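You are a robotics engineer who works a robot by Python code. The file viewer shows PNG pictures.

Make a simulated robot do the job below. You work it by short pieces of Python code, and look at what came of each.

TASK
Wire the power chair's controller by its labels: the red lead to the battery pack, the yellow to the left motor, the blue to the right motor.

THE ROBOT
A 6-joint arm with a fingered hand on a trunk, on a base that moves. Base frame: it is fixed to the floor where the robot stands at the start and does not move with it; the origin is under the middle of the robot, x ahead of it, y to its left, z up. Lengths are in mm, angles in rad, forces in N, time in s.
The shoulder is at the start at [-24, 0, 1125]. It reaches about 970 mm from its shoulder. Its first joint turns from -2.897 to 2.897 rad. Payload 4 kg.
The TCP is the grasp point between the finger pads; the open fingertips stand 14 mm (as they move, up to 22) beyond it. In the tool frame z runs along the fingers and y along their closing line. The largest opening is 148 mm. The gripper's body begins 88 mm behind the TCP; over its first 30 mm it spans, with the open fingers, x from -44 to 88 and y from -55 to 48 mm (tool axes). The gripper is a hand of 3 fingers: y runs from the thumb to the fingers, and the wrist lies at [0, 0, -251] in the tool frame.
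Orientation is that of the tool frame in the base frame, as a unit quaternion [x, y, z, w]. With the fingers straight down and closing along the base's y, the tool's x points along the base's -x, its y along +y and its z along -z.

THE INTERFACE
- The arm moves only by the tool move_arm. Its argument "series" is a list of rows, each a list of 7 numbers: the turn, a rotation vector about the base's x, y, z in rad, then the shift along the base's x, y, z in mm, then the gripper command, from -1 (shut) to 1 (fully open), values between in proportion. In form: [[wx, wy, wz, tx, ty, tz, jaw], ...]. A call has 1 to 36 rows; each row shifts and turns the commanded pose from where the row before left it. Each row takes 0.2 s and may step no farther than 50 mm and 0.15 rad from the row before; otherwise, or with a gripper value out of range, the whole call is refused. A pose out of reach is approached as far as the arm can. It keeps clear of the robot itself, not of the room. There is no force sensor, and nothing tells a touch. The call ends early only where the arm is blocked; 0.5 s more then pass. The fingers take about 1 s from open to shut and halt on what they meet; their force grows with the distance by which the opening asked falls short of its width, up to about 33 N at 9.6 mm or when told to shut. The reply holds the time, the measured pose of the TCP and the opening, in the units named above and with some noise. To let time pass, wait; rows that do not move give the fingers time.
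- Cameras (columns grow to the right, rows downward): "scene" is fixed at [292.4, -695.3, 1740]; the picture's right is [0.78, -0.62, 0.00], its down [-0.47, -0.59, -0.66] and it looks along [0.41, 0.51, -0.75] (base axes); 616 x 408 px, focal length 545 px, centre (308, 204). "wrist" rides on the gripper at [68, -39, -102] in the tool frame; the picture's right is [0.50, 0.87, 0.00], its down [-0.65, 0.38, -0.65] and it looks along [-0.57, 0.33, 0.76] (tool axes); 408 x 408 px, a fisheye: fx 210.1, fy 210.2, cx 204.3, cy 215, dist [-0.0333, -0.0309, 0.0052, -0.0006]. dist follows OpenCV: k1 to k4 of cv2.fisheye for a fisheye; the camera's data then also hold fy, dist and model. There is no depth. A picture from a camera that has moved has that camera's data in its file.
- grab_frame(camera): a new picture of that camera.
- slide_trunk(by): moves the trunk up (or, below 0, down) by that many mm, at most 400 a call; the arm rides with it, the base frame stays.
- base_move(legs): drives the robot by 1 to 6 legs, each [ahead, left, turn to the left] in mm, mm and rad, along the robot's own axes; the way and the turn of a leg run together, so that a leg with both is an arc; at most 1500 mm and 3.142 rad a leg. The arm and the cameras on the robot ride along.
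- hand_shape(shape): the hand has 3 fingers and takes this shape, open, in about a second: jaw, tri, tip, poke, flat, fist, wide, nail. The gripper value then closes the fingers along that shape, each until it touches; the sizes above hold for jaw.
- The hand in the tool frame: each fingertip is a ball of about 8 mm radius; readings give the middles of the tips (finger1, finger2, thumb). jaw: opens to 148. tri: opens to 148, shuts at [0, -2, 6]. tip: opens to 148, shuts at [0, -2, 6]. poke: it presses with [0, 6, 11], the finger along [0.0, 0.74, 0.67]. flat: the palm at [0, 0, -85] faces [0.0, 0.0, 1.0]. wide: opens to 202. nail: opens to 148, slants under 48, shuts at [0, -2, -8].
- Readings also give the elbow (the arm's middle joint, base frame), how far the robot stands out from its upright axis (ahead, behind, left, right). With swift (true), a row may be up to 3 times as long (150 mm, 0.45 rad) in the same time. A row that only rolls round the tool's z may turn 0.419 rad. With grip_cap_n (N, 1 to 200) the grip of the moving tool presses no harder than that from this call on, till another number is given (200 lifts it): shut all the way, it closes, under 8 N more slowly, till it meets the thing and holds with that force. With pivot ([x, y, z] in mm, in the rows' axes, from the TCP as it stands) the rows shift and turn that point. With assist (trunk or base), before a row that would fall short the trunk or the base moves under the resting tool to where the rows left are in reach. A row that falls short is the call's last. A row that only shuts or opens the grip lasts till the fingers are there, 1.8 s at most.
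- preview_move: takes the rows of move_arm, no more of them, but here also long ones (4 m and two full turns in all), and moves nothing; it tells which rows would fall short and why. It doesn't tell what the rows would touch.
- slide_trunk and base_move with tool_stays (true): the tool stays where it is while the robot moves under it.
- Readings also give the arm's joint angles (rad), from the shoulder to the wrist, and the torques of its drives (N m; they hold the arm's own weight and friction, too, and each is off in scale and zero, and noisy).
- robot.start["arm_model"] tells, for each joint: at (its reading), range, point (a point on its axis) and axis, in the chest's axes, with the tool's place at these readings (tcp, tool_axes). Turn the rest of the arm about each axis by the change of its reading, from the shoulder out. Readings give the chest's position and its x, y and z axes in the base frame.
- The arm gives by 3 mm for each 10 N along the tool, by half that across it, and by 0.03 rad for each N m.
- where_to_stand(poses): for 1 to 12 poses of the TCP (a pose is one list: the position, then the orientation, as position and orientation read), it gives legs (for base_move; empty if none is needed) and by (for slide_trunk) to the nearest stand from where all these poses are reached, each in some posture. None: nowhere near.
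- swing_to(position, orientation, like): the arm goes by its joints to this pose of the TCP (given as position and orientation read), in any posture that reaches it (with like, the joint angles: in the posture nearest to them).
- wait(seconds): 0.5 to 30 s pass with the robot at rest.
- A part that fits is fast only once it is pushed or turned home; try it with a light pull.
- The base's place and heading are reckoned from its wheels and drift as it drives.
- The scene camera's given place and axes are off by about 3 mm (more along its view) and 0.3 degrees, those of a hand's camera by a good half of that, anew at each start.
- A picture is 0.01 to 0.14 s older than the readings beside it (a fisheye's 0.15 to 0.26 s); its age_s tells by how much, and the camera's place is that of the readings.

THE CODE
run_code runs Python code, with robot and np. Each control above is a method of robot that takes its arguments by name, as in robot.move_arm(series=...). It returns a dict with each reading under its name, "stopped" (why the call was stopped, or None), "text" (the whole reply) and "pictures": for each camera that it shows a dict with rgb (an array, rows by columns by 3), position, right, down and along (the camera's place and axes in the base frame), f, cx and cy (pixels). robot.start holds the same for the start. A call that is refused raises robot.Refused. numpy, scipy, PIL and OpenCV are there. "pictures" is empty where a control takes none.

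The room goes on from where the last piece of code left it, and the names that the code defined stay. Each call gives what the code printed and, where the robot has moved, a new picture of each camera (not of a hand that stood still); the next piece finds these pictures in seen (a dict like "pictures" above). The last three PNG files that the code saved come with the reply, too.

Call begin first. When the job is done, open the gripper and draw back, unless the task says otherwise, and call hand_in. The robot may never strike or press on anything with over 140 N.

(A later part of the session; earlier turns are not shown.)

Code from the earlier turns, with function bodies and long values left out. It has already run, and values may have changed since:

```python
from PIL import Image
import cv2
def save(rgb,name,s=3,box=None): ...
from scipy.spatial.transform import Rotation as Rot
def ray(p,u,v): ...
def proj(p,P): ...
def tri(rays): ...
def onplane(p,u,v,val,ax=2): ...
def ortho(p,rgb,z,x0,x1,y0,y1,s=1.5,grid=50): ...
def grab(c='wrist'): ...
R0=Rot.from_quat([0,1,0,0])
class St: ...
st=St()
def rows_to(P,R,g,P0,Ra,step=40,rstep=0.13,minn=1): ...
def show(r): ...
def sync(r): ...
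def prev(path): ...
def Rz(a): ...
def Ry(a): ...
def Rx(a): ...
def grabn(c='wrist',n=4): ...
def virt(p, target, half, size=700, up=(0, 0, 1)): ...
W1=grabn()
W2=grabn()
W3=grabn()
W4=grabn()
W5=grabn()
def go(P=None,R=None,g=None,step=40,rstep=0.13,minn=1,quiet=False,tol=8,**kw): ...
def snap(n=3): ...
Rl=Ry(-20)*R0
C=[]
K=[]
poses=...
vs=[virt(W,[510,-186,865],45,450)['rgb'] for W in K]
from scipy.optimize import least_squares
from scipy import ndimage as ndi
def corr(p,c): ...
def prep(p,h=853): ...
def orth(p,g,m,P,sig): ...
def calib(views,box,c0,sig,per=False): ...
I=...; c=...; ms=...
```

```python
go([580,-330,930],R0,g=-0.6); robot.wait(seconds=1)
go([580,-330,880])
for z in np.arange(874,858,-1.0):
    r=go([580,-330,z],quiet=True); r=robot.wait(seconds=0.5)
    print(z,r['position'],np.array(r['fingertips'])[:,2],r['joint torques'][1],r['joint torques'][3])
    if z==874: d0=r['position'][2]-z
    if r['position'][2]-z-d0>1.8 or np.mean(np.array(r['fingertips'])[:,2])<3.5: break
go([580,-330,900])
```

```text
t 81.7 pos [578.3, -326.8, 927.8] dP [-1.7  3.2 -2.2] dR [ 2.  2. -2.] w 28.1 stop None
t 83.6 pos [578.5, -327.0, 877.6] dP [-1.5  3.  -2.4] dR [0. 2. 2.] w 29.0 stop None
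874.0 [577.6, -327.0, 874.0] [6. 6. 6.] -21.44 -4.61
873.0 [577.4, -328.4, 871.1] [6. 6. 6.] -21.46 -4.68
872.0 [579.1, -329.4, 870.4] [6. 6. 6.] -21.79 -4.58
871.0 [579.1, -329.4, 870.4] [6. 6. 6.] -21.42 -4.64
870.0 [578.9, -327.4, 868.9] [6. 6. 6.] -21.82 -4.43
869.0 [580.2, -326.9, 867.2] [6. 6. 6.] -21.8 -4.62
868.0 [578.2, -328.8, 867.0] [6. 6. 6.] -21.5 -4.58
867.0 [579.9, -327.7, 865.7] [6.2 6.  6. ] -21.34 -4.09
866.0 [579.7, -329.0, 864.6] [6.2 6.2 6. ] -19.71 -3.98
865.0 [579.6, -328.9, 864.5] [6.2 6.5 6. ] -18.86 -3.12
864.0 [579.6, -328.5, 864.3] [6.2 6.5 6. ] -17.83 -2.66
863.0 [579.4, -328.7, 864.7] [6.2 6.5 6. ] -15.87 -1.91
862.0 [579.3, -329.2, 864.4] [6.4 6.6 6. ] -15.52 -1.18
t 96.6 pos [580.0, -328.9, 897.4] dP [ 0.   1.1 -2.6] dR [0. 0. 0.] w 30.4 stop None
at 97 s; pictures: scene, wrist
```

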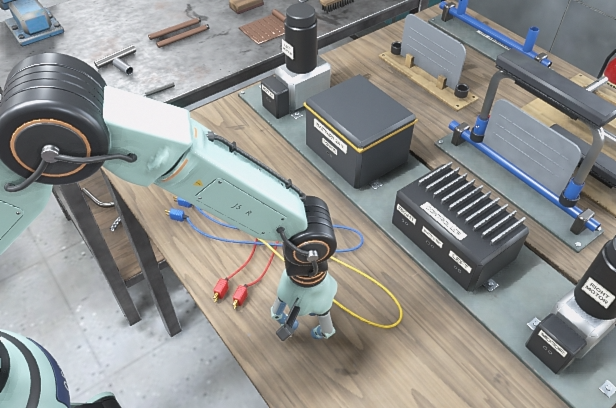

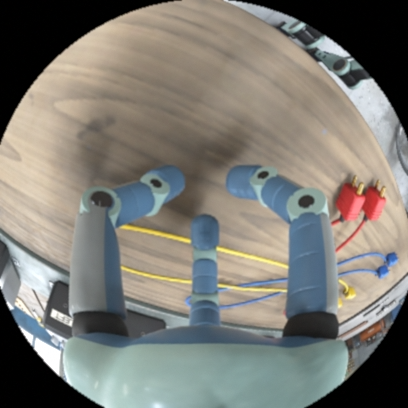

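```python
for i in range(5):
    r=robot.wait(seconds=0.5); print(r['position'],r['orientation'],r['joint angles'])
go([600,-330,930],g=1)
K2=[]
poses=[([610,-330,900],R0),([600,-330,935],Ry(-35)*R0),([620,-300,940],Rx(35)*R0),([600,-360,940],Rx(-30)*R0),([590,-330,930],Ry(20)*R0),([600,-330,905],Rz(-60)*R0),([600,-330,905],Rz(-120)*R0),([600,-330,905],Rz(-179)*R0),([600,-330,945],Ry(-35)*Rz(-179)*R0),([600,-330,945],Ry(-35)*Rz(-120)*R0),([600,-330,990],Rz(-90)*R0)]
for P,R in poses:
    t=prev([(P,R)]).split('\n')[0]; 
    if 'short' in t: print(t); continue
    go(P,R); K2.append(snap())
vs=[ortho(W,W['rgb'],850.5,460,740,-480,-180,1.3,0) for W in K2]
while len(vs)<12: vs.append(vs[0]*0)
Image.fromarray(np.vstack([np.hstack(vs[i:i+4]) for i in (0,4,8)])).save('b.png')
```

```text
[580.2, -329.2, 897.4] [-0.002, 1.0, 0.0, -0.001] [0.447, 0.597, 0.0, 1.714, 0.086, 0.716, -2.079]
[580.2, -329.1, 897.3] [-0.002, 1.0, 0.0, -0.001] [0.447, 0.597, 0.0, 1.714, 0.086, 0.716, -2.079]
[580.1, -329.1, 897.3] [-0.002, 1.0, 0.0, -0.001] [0.447, 0.597, 0.0, 1.714, 0.086, 0.716, -2.079]
[580.1, -329.1, 897.3] [-0.002, 1.0, 0.0, -0.001] [0.447, 0.597, 0.0, 1.714, 0.086, 0.716, -2.079]
[580.1, -329.1, 897.3] [-0.002, 1.0, 0.0, -0.001] [0.447, 0.597, 0.0, 1.714, 0.086, 0.716, -2.079]
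t 99.8 pos [598.7, -328.6, 927.6] dP [-1.3  1.4 -2.4] dR [0. 2. 4.] w 107.1 stop None
t 100.5 pos [611.0, -329.9, 898.2] dP [ 1.   0.1 -1.8] dR [0. 4. 4.] w 147.2 stop None
would fall short: row 2 (row 2: joint 6 at its end (1 is at the shoulder); short by 8.0 mm and 0.175 rad; another posture of the arm reaches the last pose; with assist the robot looks for a place from which the rows are in reach)
t 102.5 pos [619.7, -297.2, 939.1] dP [-0.3  2.8 -0.9] dR [-5. -6.  6.] w 147.5 stop None
t 105.3 pos [599.7, -358.2, 938.2] dP [-0.3  1.8 -1.8] dR [4. 4. 1.] w 147.5 stop None
t 107.2 pos [590.0, -327.9, 928.7] dP [ 0.   2.1 -1.3] dR [ 3. -5.  4.] w 147.5 stop None
t 109.8 pos [599.6, -327.4, 906.0] dP [-0.4  2.6  1. ] dR [ 4. -0.  4.] w 147.5 stop None
t 112.5 pos [600.1, -328.3, 902.7] dP [ 0.1  1.7 -2.3] dR [ 2. -3.  2.] w 147.5 stop None
t 115.1 pos [599.9, -328.2, 903.4] dP [-0.1  1.8 -1.6] dR [ 2.  0. -3.] w 147.5 stop None
t 117.0 pos [599.6, -327.4, 941.8] dP [-0.4  2.6 -3.2] dR [ 1. -0. -5.] w 147.5 stop None
t 119.4 pos [599.8, -328.9, 942.5] dP [-0.2  1.1 -2.5] dR [-3.  2.  1.] w 147.5 stop None
t 121.8 pos [600.0, -327.7, 988.5] dP [ 0.   2.3 -1.5] dR [ 0.  0. -3.] w 147.5 stop None
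at 122 s; pictures: scene, wrist, b.png
```

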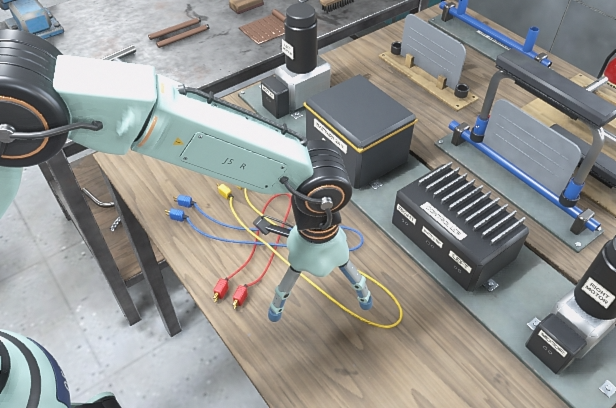

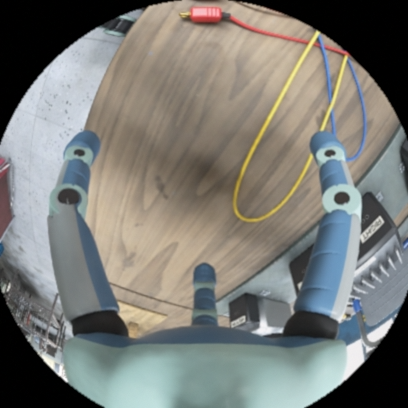

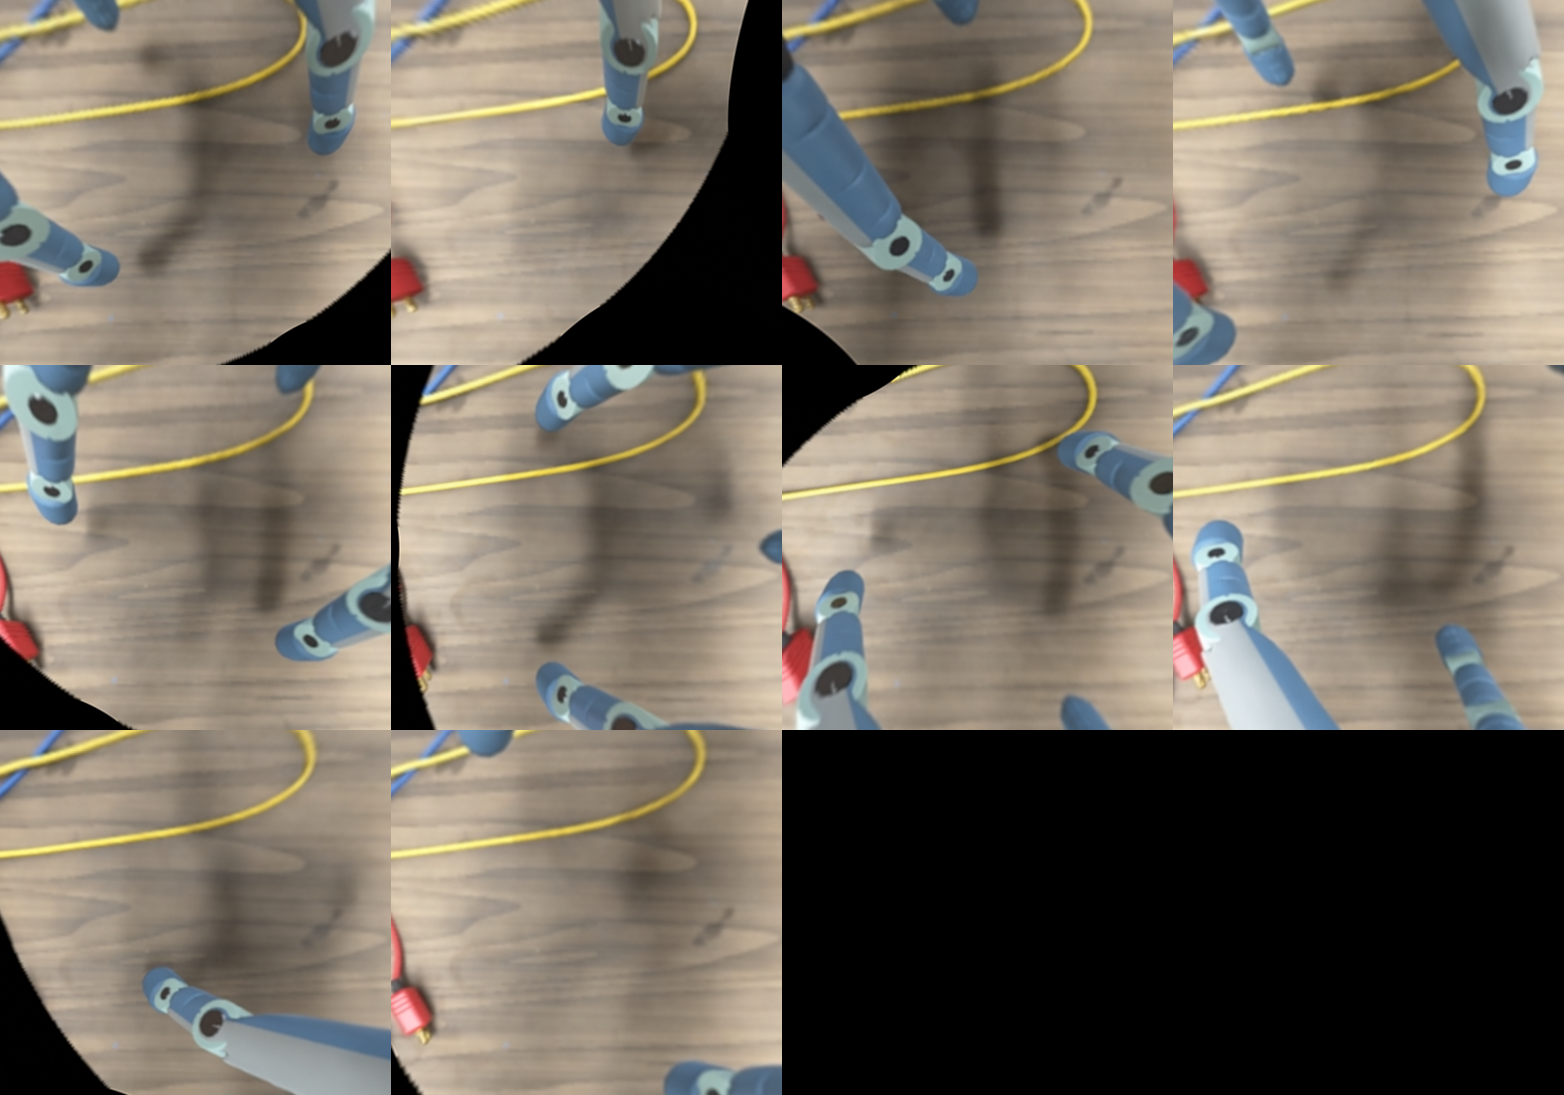

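```python
c=np.array([0,0,0,0,0,0,850.5])
for sig in (1.8,1.2):
    s,I,ms=calib(K2,(465,740,-480,-190),c,sig); c=s.x; print(sig,c,s.cost,len(s.fun))
cK2=c.copy()
num=sum(a*m for (a,_),m in zip(I,ms)); den=sum(m*1. for m in ms)
for i,((a,_),m) in enumerate(zip(I,ms)):
    ref=(num-a*m)/np.maximum(den-m,1); k=m&(den-m>=2)
    f=lambda d:((ndi.shift(a,d,order=3)-ref)[k])*30
    s2=least_squares(f,[0.1,0.1],diff_step=None,loss='soft_l1',f_scale=0.3)
    print(i,s2.x,k.sum())
```

```text
1.8 [ -0.82   0.26  -4.2    4.69   4.16  -9.36 849.07] 25949.4205820401 445016
1.2 [ -0.78   0.37  -4.47   4.88   4.15  -9.33 849.02] 13327.269645516273 457447
0 [ 1.06 -0.34] 49154
1 [-0.49  0.29] 36756
2 [-0.37 -0.04] 54454
3 [ 0.09 -0.01] 54649
4 [-0.18  0.24] 51657
5 [ 0.23 -0.01] 49449
6 [-0.07  0.59] 50620
7 [-0.1   0.04] 54448
8 [0.07 0.15] 48703
9 [-0.19 -0.36] 64739
at 122 s; pictures: none, as the robot has not moved
```

```python
CAL=cK2[:6].copy(); H=850.0
snap_raw=snap
def snap(n=3): return corr(snap_raw(n),CAL)
from scipy.spatial import ConvexHull
def score(rgb,col):
    x=rgb.astype(np.float32); R_,G,B=x[...,0],x[...,1],x[...,2]; s=x.sum(-1)+30
    if col=='r': return (R_-np.maximum(G,B))/s, 0.17
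    if col=='b': return (B-R_)/s, 0.14
    return (np.minimum(R_,G)-B)/s, 0.14
def contour(p,col,ctr,rad=30,thr=None):
    sc,t=score(p['rgb'],col); t=thr or t
    U=4; big=cv2.resize(sc,None,fx=U,fy=U,interpolation=cv2.INTER_CUBIC)
    cs,_=cv2.findContours((big>t).astype(np.uint8),cv2.RETR_LIST,cv2.CHAIN_APPROX_NONE)
    if not cs: return np.zeros((0,2))
    pts=(np.vstack([c[:,0] for c in cs])+0.5)/U
    c2=proj(p,ctr); rp=rad*p['f']/np.linalg.norm(ctr-p['position'])
    return pts[np.linalg.norm(pts-c2,axis=1)<rp][::3]
_sp=np.array([[np.cos(a)*np.cos(b),np.sin(a)*np.cos(b),np.sin(b)] for a in np.linspace(0,np.pi/2,4) for b in np.linspace(0,np.pi/2,4)])
def boxpts(D,rc=2.5):
    # plug axes: x along the pins, y along the line of the pins (wide), z thin
    out=[]
    for sx in(-1,1):
        for sy in(-1,1):
            for sz in(-1,1):
                out.append((np.array(D)/2-rc+_sp*rc)*[sx,sy,sz])
    return np.vstack(out)
def hull2(p,P,R,D):
    uv=proj(p,R.apply(boxpts(D))+P); h=ConvexHull(uv); return uv,h
def sdist(p,P,R,D,pts):
    uv,h=hull2(p,P,R,D); return (pts@h.equations[:,:2].T+h.equations[:,2]).max(1)
def Rstand(yaw): return Rz(yaw)*Rx(90)
def Rflat(yaw): return Rz(yaw)
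def fit_table(views,col,P0,yaw0,D,flat=False,freeD=False,freez=True):
    RR=Rflat if flat else Rstand
    x=np.r_[P0,yaw0,D]; pts0=[contour(v,col,np.array(P0,float)) for v in views]
    for gate in (6,3,1.5):
        pts=[q[np.abs(sdist(v,x[:3],RR(x[3]),x[4:],q))<gate] if len(q) else q for v,q in zip(views,pts0)]
        def res(x):
            o=[sdist(v,x[:3],RR(x[3]),x[4:],q) for v,q in zip(views,pts) if len(q)]
            return np.r_[np.concatenate(o),(x[4:]-D)*(0.1 if freeD else 300),(x[2]-P0[2])*(0.1 if freez else 300)]
        s=least_squares(res,x,loss='soft_l1',f_scale=0.3,diff_step=None,x_scale=1.0); x=s.x
    return x,np.sqrt(np.mean(np.minimum(s.fun[:-4]**2,1))),len(s.fun)
def overlay(v,P,R,D,half=30,size=450,extra=None):
    V=virt(v,P,half,size); im=V['rgb'].copy()
    uv,h=hull2(V,P,R,D); cv2.polylines(im,[(uv[h.vertices]*16).astype(np.int32)],True,(0,255,0),1,cv2.LINE_AA,4)
    if extra is not None:
        for e in extra:
            u=proj(V,R.apply(e)+P); cv2.drawMarker(im,(int(u[0]),int(u[1])),(255,0,255),cv2.MARKER_CROSS,10,1)
    return im
Kc=[corr(v,CAL) for v in K]; Wc=[corr(v,CAL) for v in (W1,W2,W3)]
rows=[]
for n,vs,col,P0,yaw in [('r1',Kc,'r',[503,-168,862],-145),('r2',Kc,'r',[525,-201,862],-145),('b1',Wc,'b',[532,52,862],125),('b2',Wc,'b',[564,75,862],125),('y1',Wc[:2],'y',[645,45,862],95),('y2',Wc[:2],'y',[683,50,862],95)]:
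    x,e,k=fit_table(vs,col,P0,yaw,np.array([29,24,15.]),freeD=True); print(n,x,e,k)
    rows.append(np.hstack([overlay(v,x[:3],Rstand(x[3]),x[4:],size=300) for v in vs[-2:]]))
Image.fromarray(np.vstack([np.hstack(rows[:3]),np.hstack(rows[3:])])).save('a.png')
```

```text
r1 [ 504.28 -161.26  864.54 -149.57   28.42   27.02   16.55] 0.6012874805447321 634
r2 [ 524.45 -195.98  863.87 -150.55   29.65   26.79   16.19] 0.6172943816471436 624
b1 [532.47  49.35 865.03 124.24  29.86  24.17  13.74] 0.6173044254006002 303
b2 [564.6   73.4  863.99 125.62  30.37  21.61  14.1 ] 0.5851924956701048 309
y1 [645.07  43.81 865.43  99.24  31.38  17.29  18.65] 0.5230729128621271 235
y2 [685.95  49.46 863.19  99.78  30.66  17.95  19.06] 0.522460559733104 214
at 122 s; pictures: a.png
```

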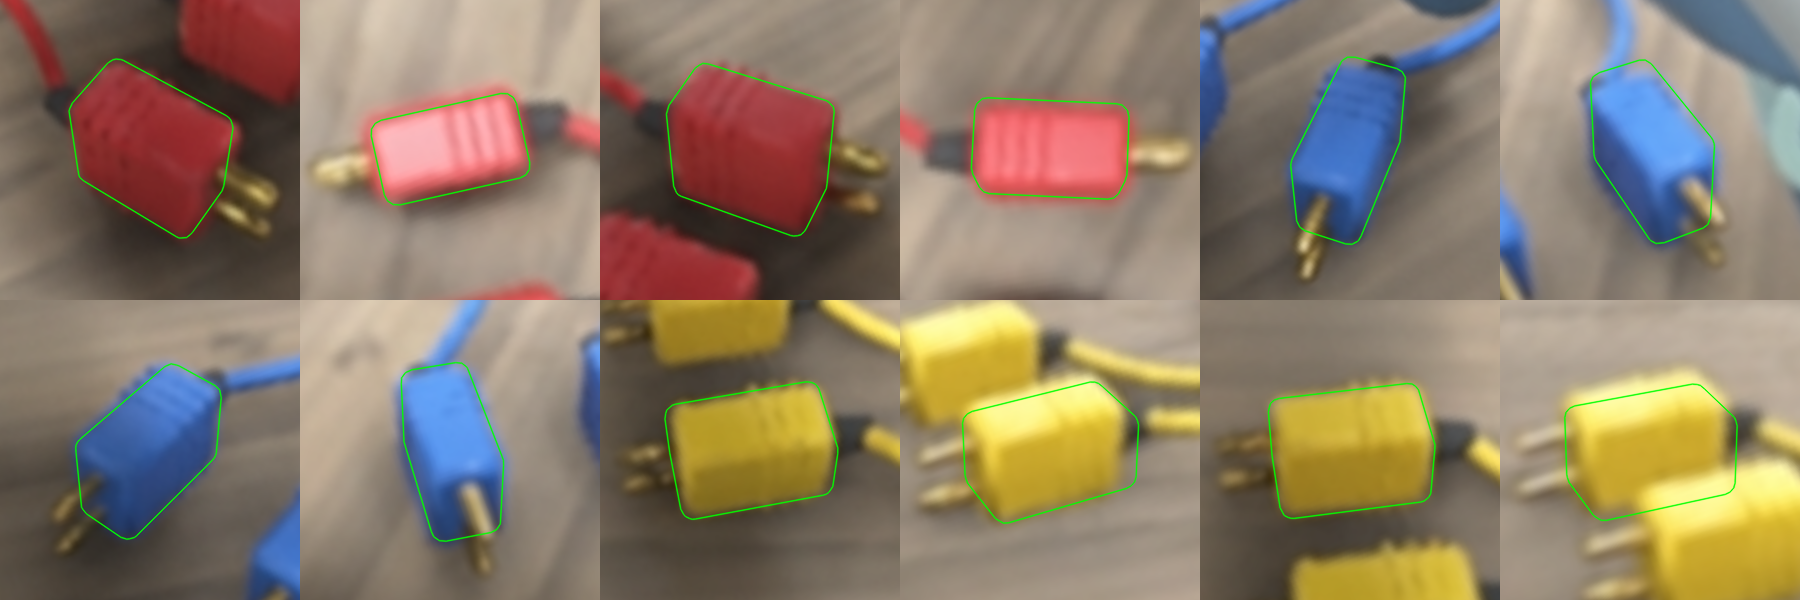

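```python
AM=robot.start['arm_model']; JI=[0,1,3,4,5,6]
Q0=np.array(AM['at']);AX=np.array(AM['axis']);PT=np.array(AM['point']);RNG=np.array(AM['range'])
def fk(q,r=None):
    r=r or st.r
    P=np.array(AM['tcp'],float);M=np.array(AM['tool_axes']).T
    for j in JI[::-1]:
        Rj=Rot.from_rotvec(AX[j]/np.linalg.norm(AX[j])*(q[j]-Q0[j])).as_matrix()
        P=PT[j]+Rj@(P-PT[j]);M=Rj@M
    Cx=np.array(r['chest axes']).T
    return np.array(r['chest position'])+Cx@P,Rot.from_matrix(Cx@M)
def ik(P,R,q0):
    def res(x):
        q=np.zeros(7);q[JI]=x;p,Rr=fk(q);return np.r_[p-P,(Rr*R.inv()).as_rotvec()*300]
    s=least_squares(res,np.array(q0)[JI]);q=np.zeros(7);q[JI]=s.x
    return q,np.linalg.norm(s.fun)
def iks(P,R):
    out=[]
    for j4,j5 in((0,0.8),(0,-0.8),(1.5,0.8),(1.5,-0.8)):
        q,e=ik(np.array(P,float),R,[0,0.6,0,1.4,j4,j5,0])
        for flip in (0,1):
            q=q.copy()
            if flip: q[4]+=np.pi;q[5]*=-1;q[6]+=np.pi
            q=(q+np.pi)%(2*np.pi)-np.pi
            if e<1 and not any(np.abs(q-o).max()<0.02 for o in out): out.append(q)
    return [q for q in out if all(q[JI]>=RNG[JI,0]) and all(q[JI]<=RNG[JI,1])]
def trace(path,q=None,P0=None,Ra=None):
    q=np.array(st.r['joint angles']) if q is None else q;P0=st.P if P0 is None else P0;Ra=st.R if Ra is None else Ra
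    for P,R in path:
        P=np.array(P,float);w=(R*Ra.inv()).as_rotvec();mx=0;bad=False
        for t in np.linspace(0,1,13)[1:]:
            q2,e=ik(P0+(P-P0)*t,Rot.from_rotvec(w*t)*Ra,q);mx=max(mx,np.abs(q2-q).max());q=q2
            bad|=e>1 or any(q[JI]<RNG[JI,0]) or any(q[JI]>RNG[JI,1])
        print(P,q[JI],'maxstep',round(mx,2),'BAD' if bad else '');P0=P;Ra=R
    return q
st.r=robot.wait(seconds=0.5)
print(fk(st.r['joint angles'])[0],st.r['position'])
def RB2(yaw,phi=60): return Rz(yaw)*Ry(-phi)*Rz(-150)*R0
for n,P,yaw in [('LM',[865,205,900],-1.6),('BAT',[860,-32,900],-1.6),('R',[852,-279,900],-1.6),('B',[850,-355,900],-1.6),('L',[848,-430,900],-1.6),('RM',[842,-620,900],-1.6),('stage',[730,130,865],30),('stage',[730,130,865],0),('stage',[700,-480,865],-1.6)]:
    print(n,[q[JI] for q in iks(P,RB2(yaw))])
trace([([686,49,960],Rz(-141)*R0),([686,49,873],Rz(-141)*R0),([730,140,900],Rz(-141-69)*R0),([730,140,870],Rz(30)*Rx(-50)*Rz(-240)*R0),([730,140,950],Rz(30)*Rx(-50)*Rz(-240)*R0),([730,140,950],RB2(30))]);
```

```text
[ 598.48 -328.62  989.69] [600.0, -327.6, 988.3]
LM [array([-0.51,  1.05,  1.19,  1.2 , -0.54,  0.13])]
BAT [array([-0.14,  0.86,  1.6 ,  0.32, -0.51,  0.84]), array([-0.14,  0.86,  1.6 , -2.82,  0.51, -2.31])]
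R [array([ 0.3 ,  0.89,  1.54, -0.53, -0.52,  1.42]), array([ 0.3 ,  0.89,  1.54,  2.61,  0.52, -1.72])]
B [array([ 0.43,  0.94,  1.42,  2.33,  0.52, -1.51]), array([ 0.43,  0.94,  1.42, -0.81, -0.52,  1.63])]
L [array([ 0.54,  1.02,  1.25, -1.1 , -0.53,  1.88]), array([ 0.54,  1.02,  1.25,  2.04,  0.53, -1.27])]
RM []
stage [array([-0.27,  0.83,  1.91, -0.3 , -0.77,  1.1 ]), array([-0.27,  0.83,  1.91,  2.85,  0.77, -2.04])]
stage [array([-0.5 ,  0.86,  1.85,  0.66, -0.82,  0.77]), array([-0.5 ,  0.86,  1.85, -2.48,  0.82, -2.37])]
stage [array([ 0.75,  0.95,  1.63, -1.01, -0.81,  1.56]), array([ 0.75,  0.95,  1.63,  2.13,  0.81, -1.58])]
[686.  49. 960.] [-0.26  0.66  1.35 -0.04  1.01  1.17] maxstep 0.14 
[686.  49. 873.] [-0.26  0.79  1.37 -0.04  0.85  1.18] maxstep 0.01 
[730. 140. 900.] [-0.37  0.96  0.95 -0.05  1.11  2.49] maxstep 0.11 
[730. 140. 870.] [-0.65  1.17  0.91 -0.99  1.31  3.21] maxstep 0.09 BAD
[730. 140. 950.] [-0.66  1.03  0.97 -0.97  1.36  3.13] maxstep 0.01 BAD
[730. 140. 950.] [-0.29  0.63  1.96 -3.45  0.62  4.29] maxstep 0.29 BAD
at 123 s; pictures: scene, wrist
```

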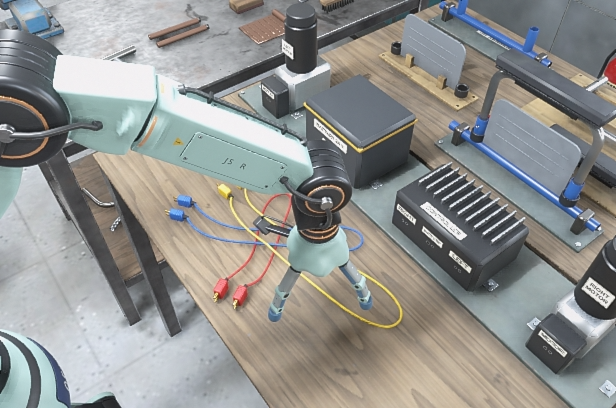

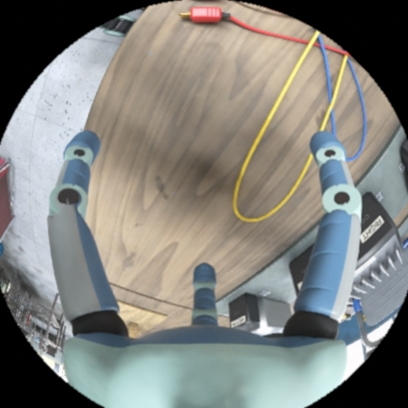

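```python
def meas(w=0.5):
    r=robot.wait(seconds=w); st.r=r; return np.array(r['position']),Rot.from_quat(r['orientation'])
def goc(P,R=None,tol=0.45,n=6,gain=0.8,quiet=False,off=None,**kw):
    # closed loop on the measured position (free air only)
    P=np.array(P,float); R=st.R if R is None else R
    off=np.zeros(3) if off is None else off
    go(P+off,R,quiet=True,**kw)
    for i in range(n):
        p,Rm=meas(); e=P-p
        if np.abs(e).max()<tol: break
        off=np.clip(off+gain*e,-5,5); go(P+off,quiet=True)
    else: p,Rm=meas()
    if not quiet: print('at',p,'err',p-P,'off',off,'dR',np.round((Rm*R.inv()).as_rotvec()*1000),'w',st.r['width'])
    return off
def gr(r): return (2*(r-8))/148*2-1   # gripper value for a tip radius r
go([640,-50,990],Rz(-21)*R0)
robot.hand_shape(shape='tri'); st.g=1
go([686,49,940],g=gr(40)); A=snap()
go([700,70,915]); B=snap()
go([686,49,905]); B2=snap()
DY=np.array([30,24,14.]);DR=np.array([30,27,16.])
x,e,k=fit_table([A,B,B2],'y',[686,49,862],99,DY,freez=True); print(x,e,k)
Image.fromarray(np.hstack([overlay(v,x[:3],Rstand(x[3]),x[4:],half=45,size=500) for v in (A,B,B2)])).save('a.png')
```

```text
t 125.2 pos [638.0, -49.1, 988.1] dP [-2.   0.9 -1.9] dR [-4.  1.  3.] w 147.5 stop None
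t 127.3 pos [684.1, 52.9, 937.2] dP [-1.9  3.9 -2.8] dR [-6.  1. -2.] w 89.4 stop None
t 128.6 pos [697.9, 72.8, 910.8] dP [-2.1  2.8 -4.2] dR [-4.  1.  0.] w 63.2 stop None
t 129.7 pos [684.6, 52.0, 901.5] dP [-1.4  3.  -3.5] dR [-1. -4.  0.] w 63.6 stop None
[680.85  49.49 867.67  98.3   30.    24.    14.  ] 0.560774781505378 456
at 130 s; pictures: scene, wrist, a.png
```

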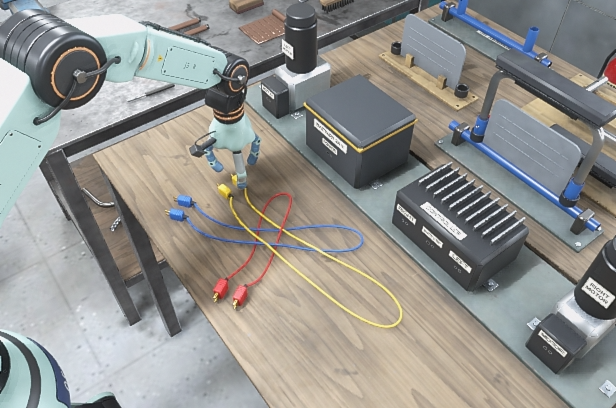

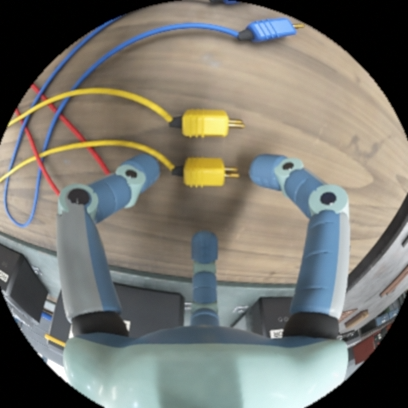

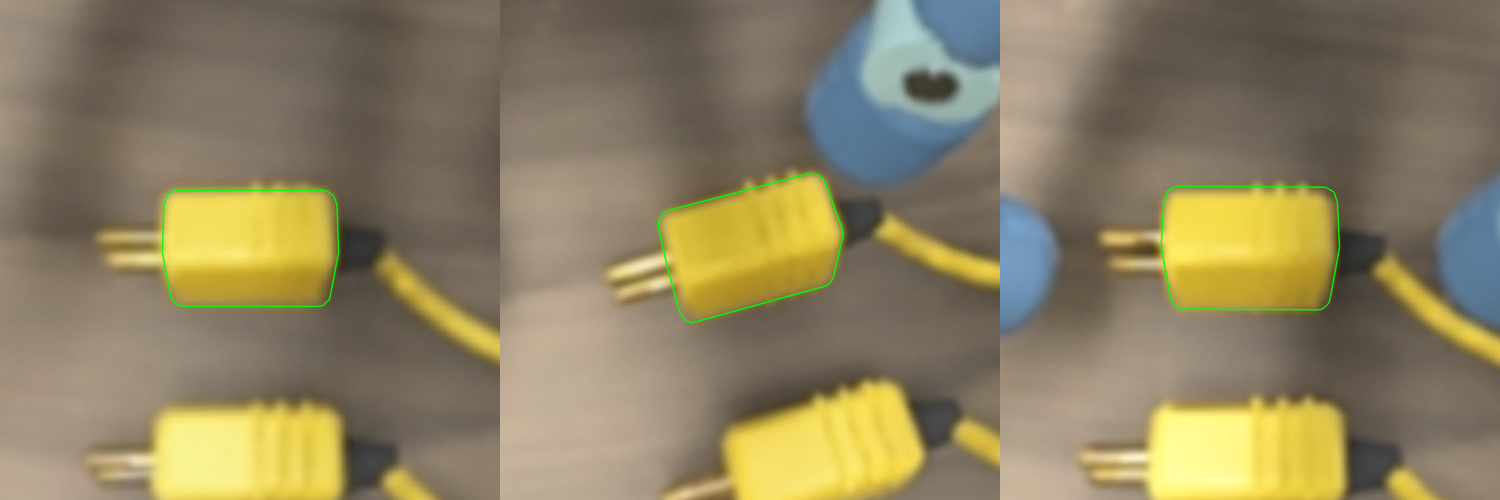

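```python
x,e,k=fit_table([A,B,B2],'y',[684,49,862],99,DY,freez=False); print(x,e,k)
def uvec(a): return np.array([np.cos(np.radians(a)),np.sin(np.radians(a)),0])
yaw=x[3]; Pp=x[:3].copy()
Rg=Rz(yaw-120)*R0
T=Pp-4.8*uvec(yaw-90); T[2]=895
off=goc(T,Rg,g=gr(28))
T[2]=872.5
off=goc(T,Rg,off=off,step=8)
A=snap(); print(A['tips'])
save(A['rgb'],'a.png',5,(120,110,290,280))
```

```text
[683.64  49.54 862.    98.79  30.    24.    14.  ] 0.6353638530588668 409
at [678.6  49.2 895.4] err [-0.3   0.39  0.4 ] off [ 0.56 -2.16  2.48] dR [-2. -2.  6.] w 40.4
at [680.   48.8 871.8] err [ 1.1  -0.01 -0.7 ] off [ 0.93 -2.37  1.68] dR [-2. -2.  6.] w 40.4
[[ 24.6  13.6   6.5]
 [-24.4  14.2   4.5]
 [  0.  -27.2   5.3]]
at 141 s; pictures: scene, wrist, a.png
```

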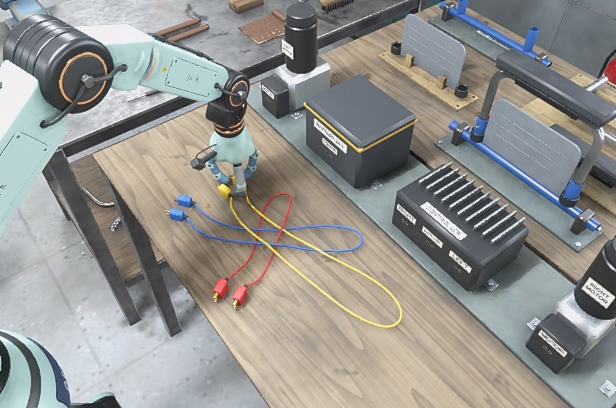

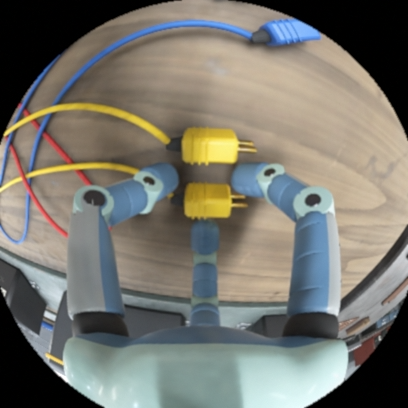

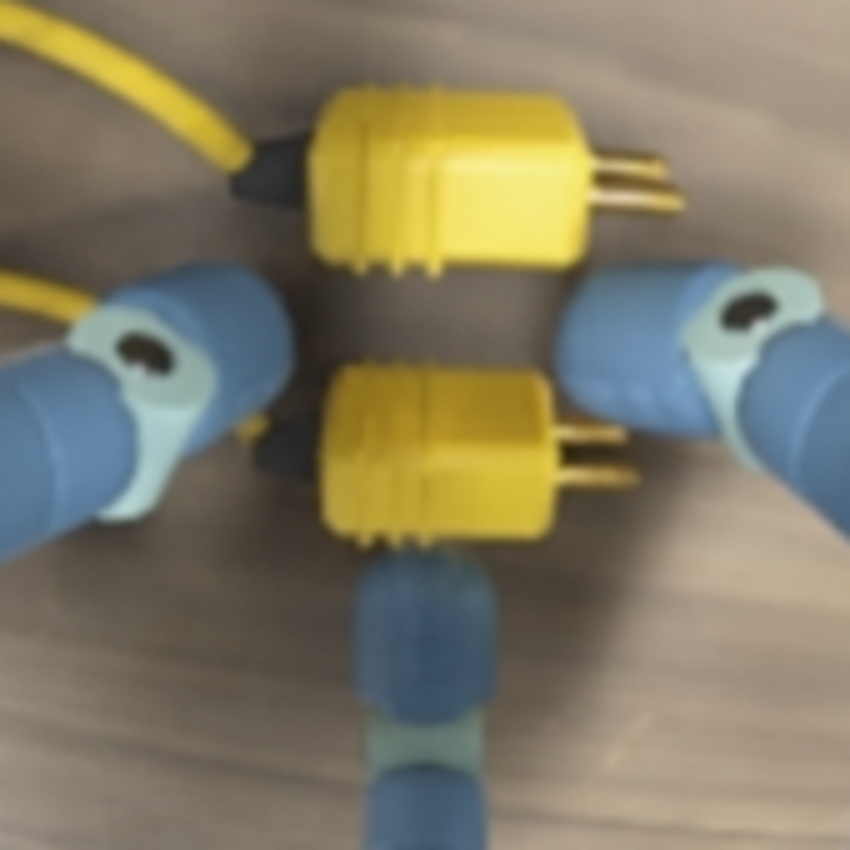

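```python
r=go(g=-1,grip_cap_n=6); print(r['fingertips'],r['width'])
A=snap(); print(A['tips'],st.r['width'])
r=go(g=-1,grip_cap_n=12); 
B=snap(); print(B['tips'],st.r['width'])
save(np.hstack([A['rgb'][130:280,130:280],B['rgb'][130:280,130:280]]),'a.png',5)
```

```text
t 142.2 pos [680.0, 48.8, 871.8] dP [ 0.17  2.36 -2.38] dR [-2. -2.  6.] w 16.6 stop None
[[11.5, 6.1, 3.7], [-17.1, 10.7, 5.9], [0.0, -12.1, 5.8]] 16.6
[[ 10.4   5.    4.1]
 [-17.1  10.7   5.9]
 [ -0.2 -12.3   5.2]] 15.7
t 143.4 pos [680.0, 48.8, 871.8] dP [ 0.17  2.36 -2.38] dR [-2. -2.  6.] w 14.5 stop None
[[  9.4   3.9   2.3]
 [-17.1  10.7   5.9]
 [ -0.1  -9.9   5.6]] 14.5
at 144 s; pictures: scene, wrist, a.png
```

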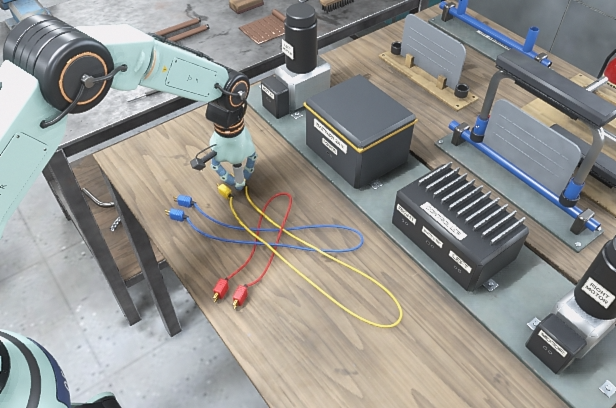

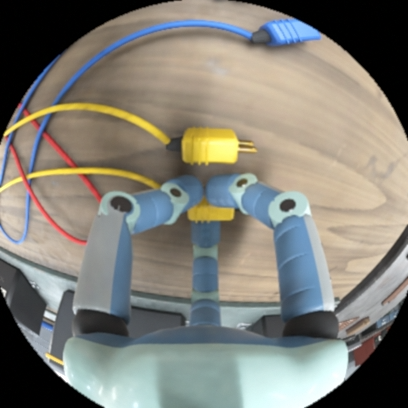

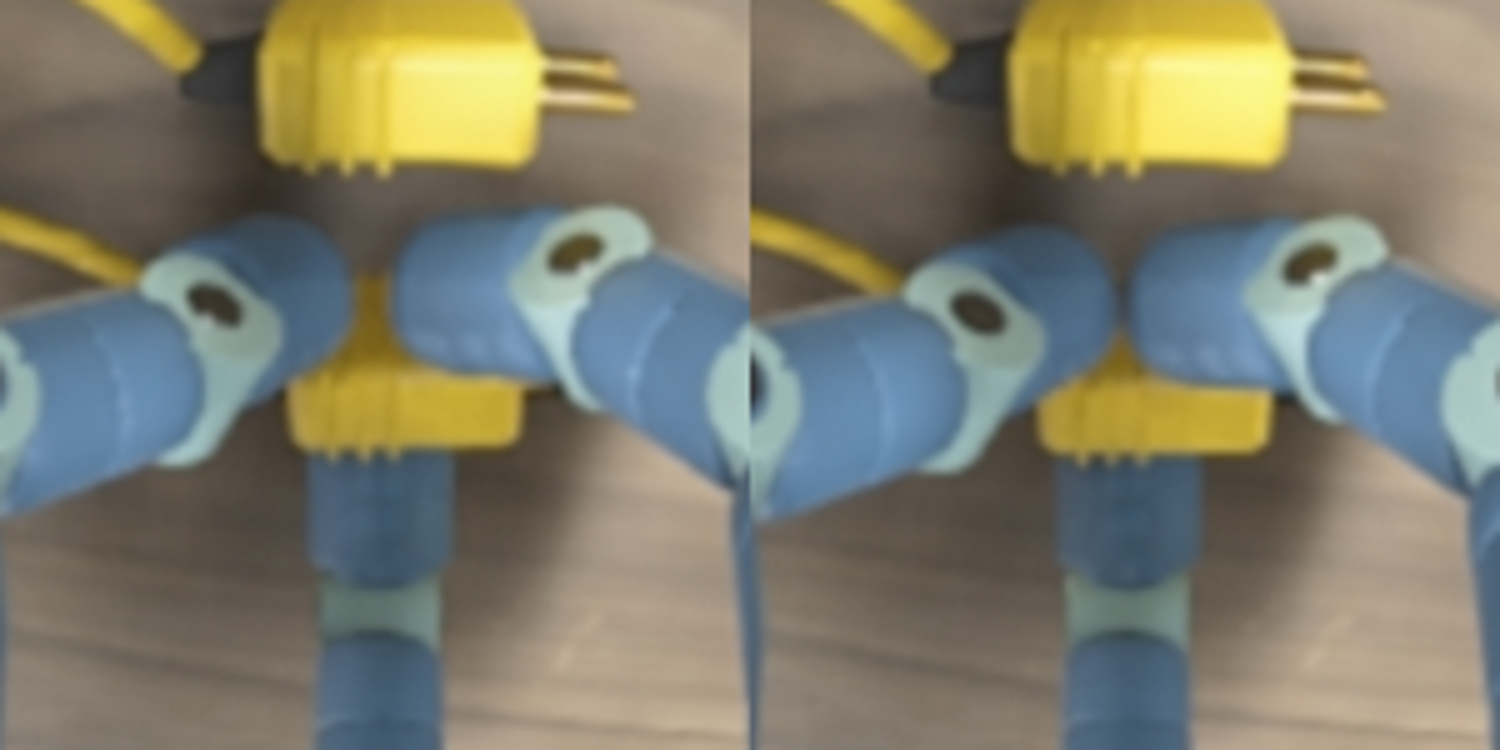

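```python
go(st.P+[0,0,25],step=8); A=snap(); print(A['tips'])
Rst=Rz(30-120)*R0
trace([([725,130,900],Rst),([725,130,872],Rz(30)*Rx(50)*Rz(-120)*R0)])
go([725,130,900],Rst,step=15,rstep=0.1); B=snap(); print(B['tips'])
save(np.hstack([A['rgb'][130:280,130:280],B['rgb'][130:280,130:280]]),'a.png',5)
S=grabn('scene'); save(S['rgb'],'b.png',6,(170,110,350,270))
```

```text
t 145.3 pos [680.0, 47.4, 895.3] dP [ 0.17  0.96 -3.88] dR [-2. -2.  6.] w 14.2 stop None
[[  7.6   2.3   2.4]
 [-16.4  12.3   6. ]
 [ -0.2  -9.3   4. ]]
[725. 130. 900.] [-0.36  0.92  1.02 -0.05  1.08  0.39] maxstep 0.11 
[725. 130. 872.] [-0.09  1.47  0.21  0.77  1.72  0.06] maxstep 0.17 BAD
t 148.7 pos [724.9, 132.1, 899.3] dP [-0.1  2.1 -0.7] dR [-1.  1. -3.] w 13.5 stop None
[[  7.5   2.    2.2]
 [-16.4  11.1   5.5]
 [ -0.2  -9.3   4. ]]
at 149 s; pictures: scene, wrist, a.png, b.png
```

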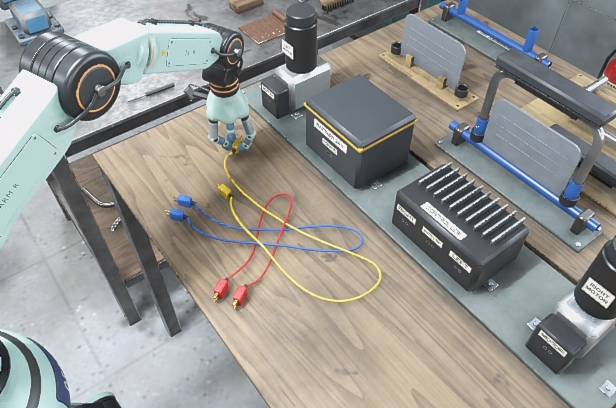

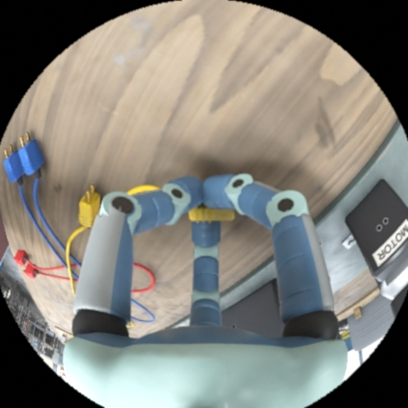

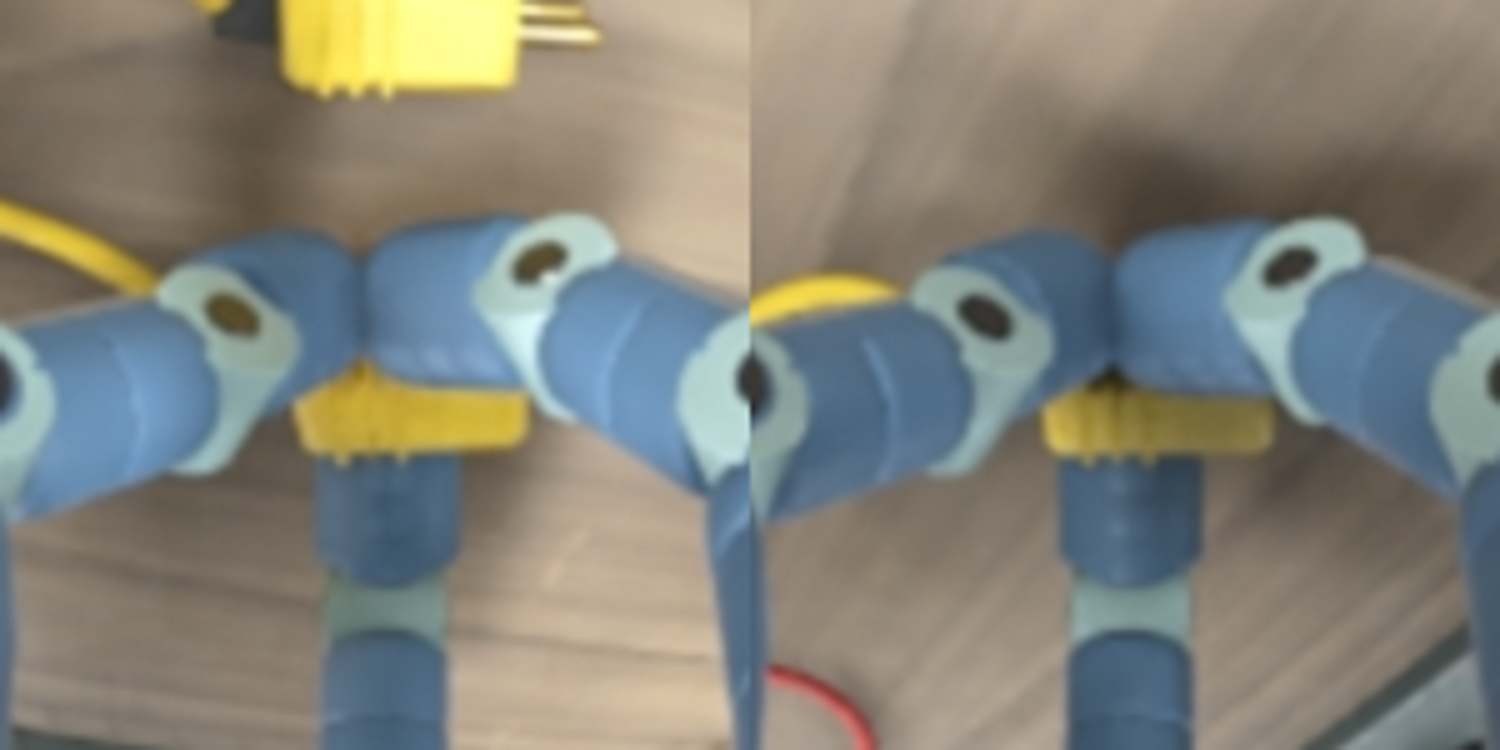

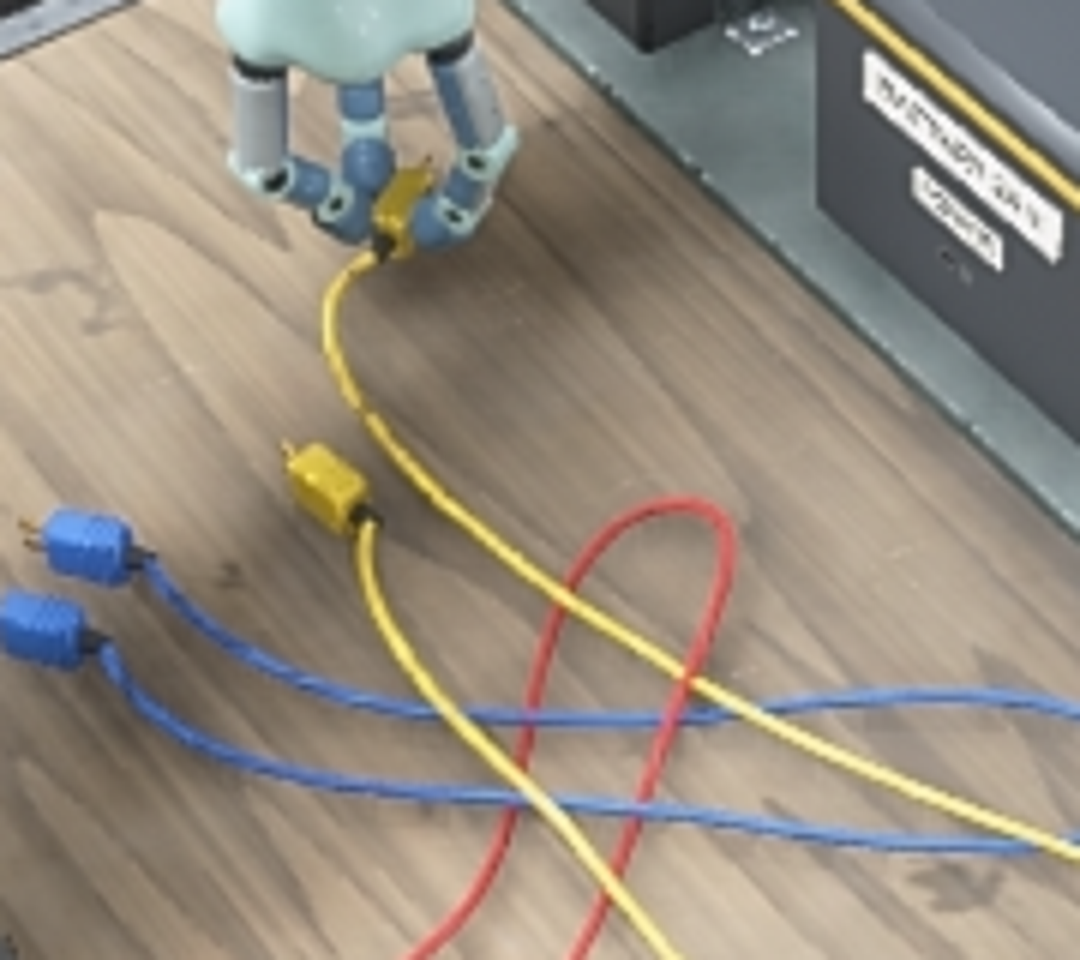

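```python
def totool(p):
    q=dict(p);Ri=p['R'].inv();q['position']=Ri.apply(p['position']-p['tcp'])
    for k in('right','down','along'): q[k]=Ri.apply(p[k])
    return q
TC=totool(B); print(TC['position'],TC['along'])
def thumbpt(u,v,xo=9):
    return onplane(TC,u,v,xo,0)
print('open',thumbpt(79,152.5),thumbpt(68,197,10),thumbpt(100,325,0), 'tip',proj(TC,[0,-82,6]))
print('r40',thumbpt(132,174),thumbpt(77,196,10),'tip',proj(TC,[0,-40,6]))
print('r28',thumbpt(149,181),thumbpt(92,197,10),'tip',proj(TC,[0,-27.2,5.3]))
print('r9',thumbpt(177,193),thumbpt(122,204,10),'tip',proj(TC,[0,-9.3,4]))
im=cv2.resize(B['rgb'],None,fx=6,fy=6,interpolation=cv2.INTER_CUBIC)
for t in B['tips']:
    u=proj(TC,t)*6; rr=8*210/np.linalg.norm(t-TC['position'])*6
    cv2.circle(im,(int(u[0]),int(u[1])),int(rr),(255,0,0),1)
im2=cv2.resize(K2[0]['rgb'],None,fx=6,fy=6,interpolation=cv2.INTER_CUBIC)
for t in K2[0]['tips']:
    u=proj(TC,t)*6; rr=8*210/np.linalg.norm(t-TC['position'])*6
    cv2.circle(im2,(int(u[0]),int(u[1])),int(rr),(255,0,0),1)
Image.fromarray(im[900:1700,600:1900]).save('a.png');Image.fromarray(im2[700:1800,300:2200]).save('b.png')
```

```text
[  67.15  -39.86 -105.07] [-0.56  0.33  0.76]
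open [  9.   -76.5  -21.57] [ 10.   -64.56 -52.04] [  0.   -37.58 -88.29] tip [ 90.38 142.7 ]
r40 [  9.   -46.2  -19.81] [ 10.   -61.63 -49.53] tip [148.33 168.6 ]
r28 [  9.   -37.03 -19.23] [ 10.   -56.07 -46.58] tip [166.73 177.81]
r9 [  9.   -21.63 -18.54] [ 10.   -43.84 -43.18] tip [192.12 191.03]
at 149 s; pictures: a.png, b.png
```

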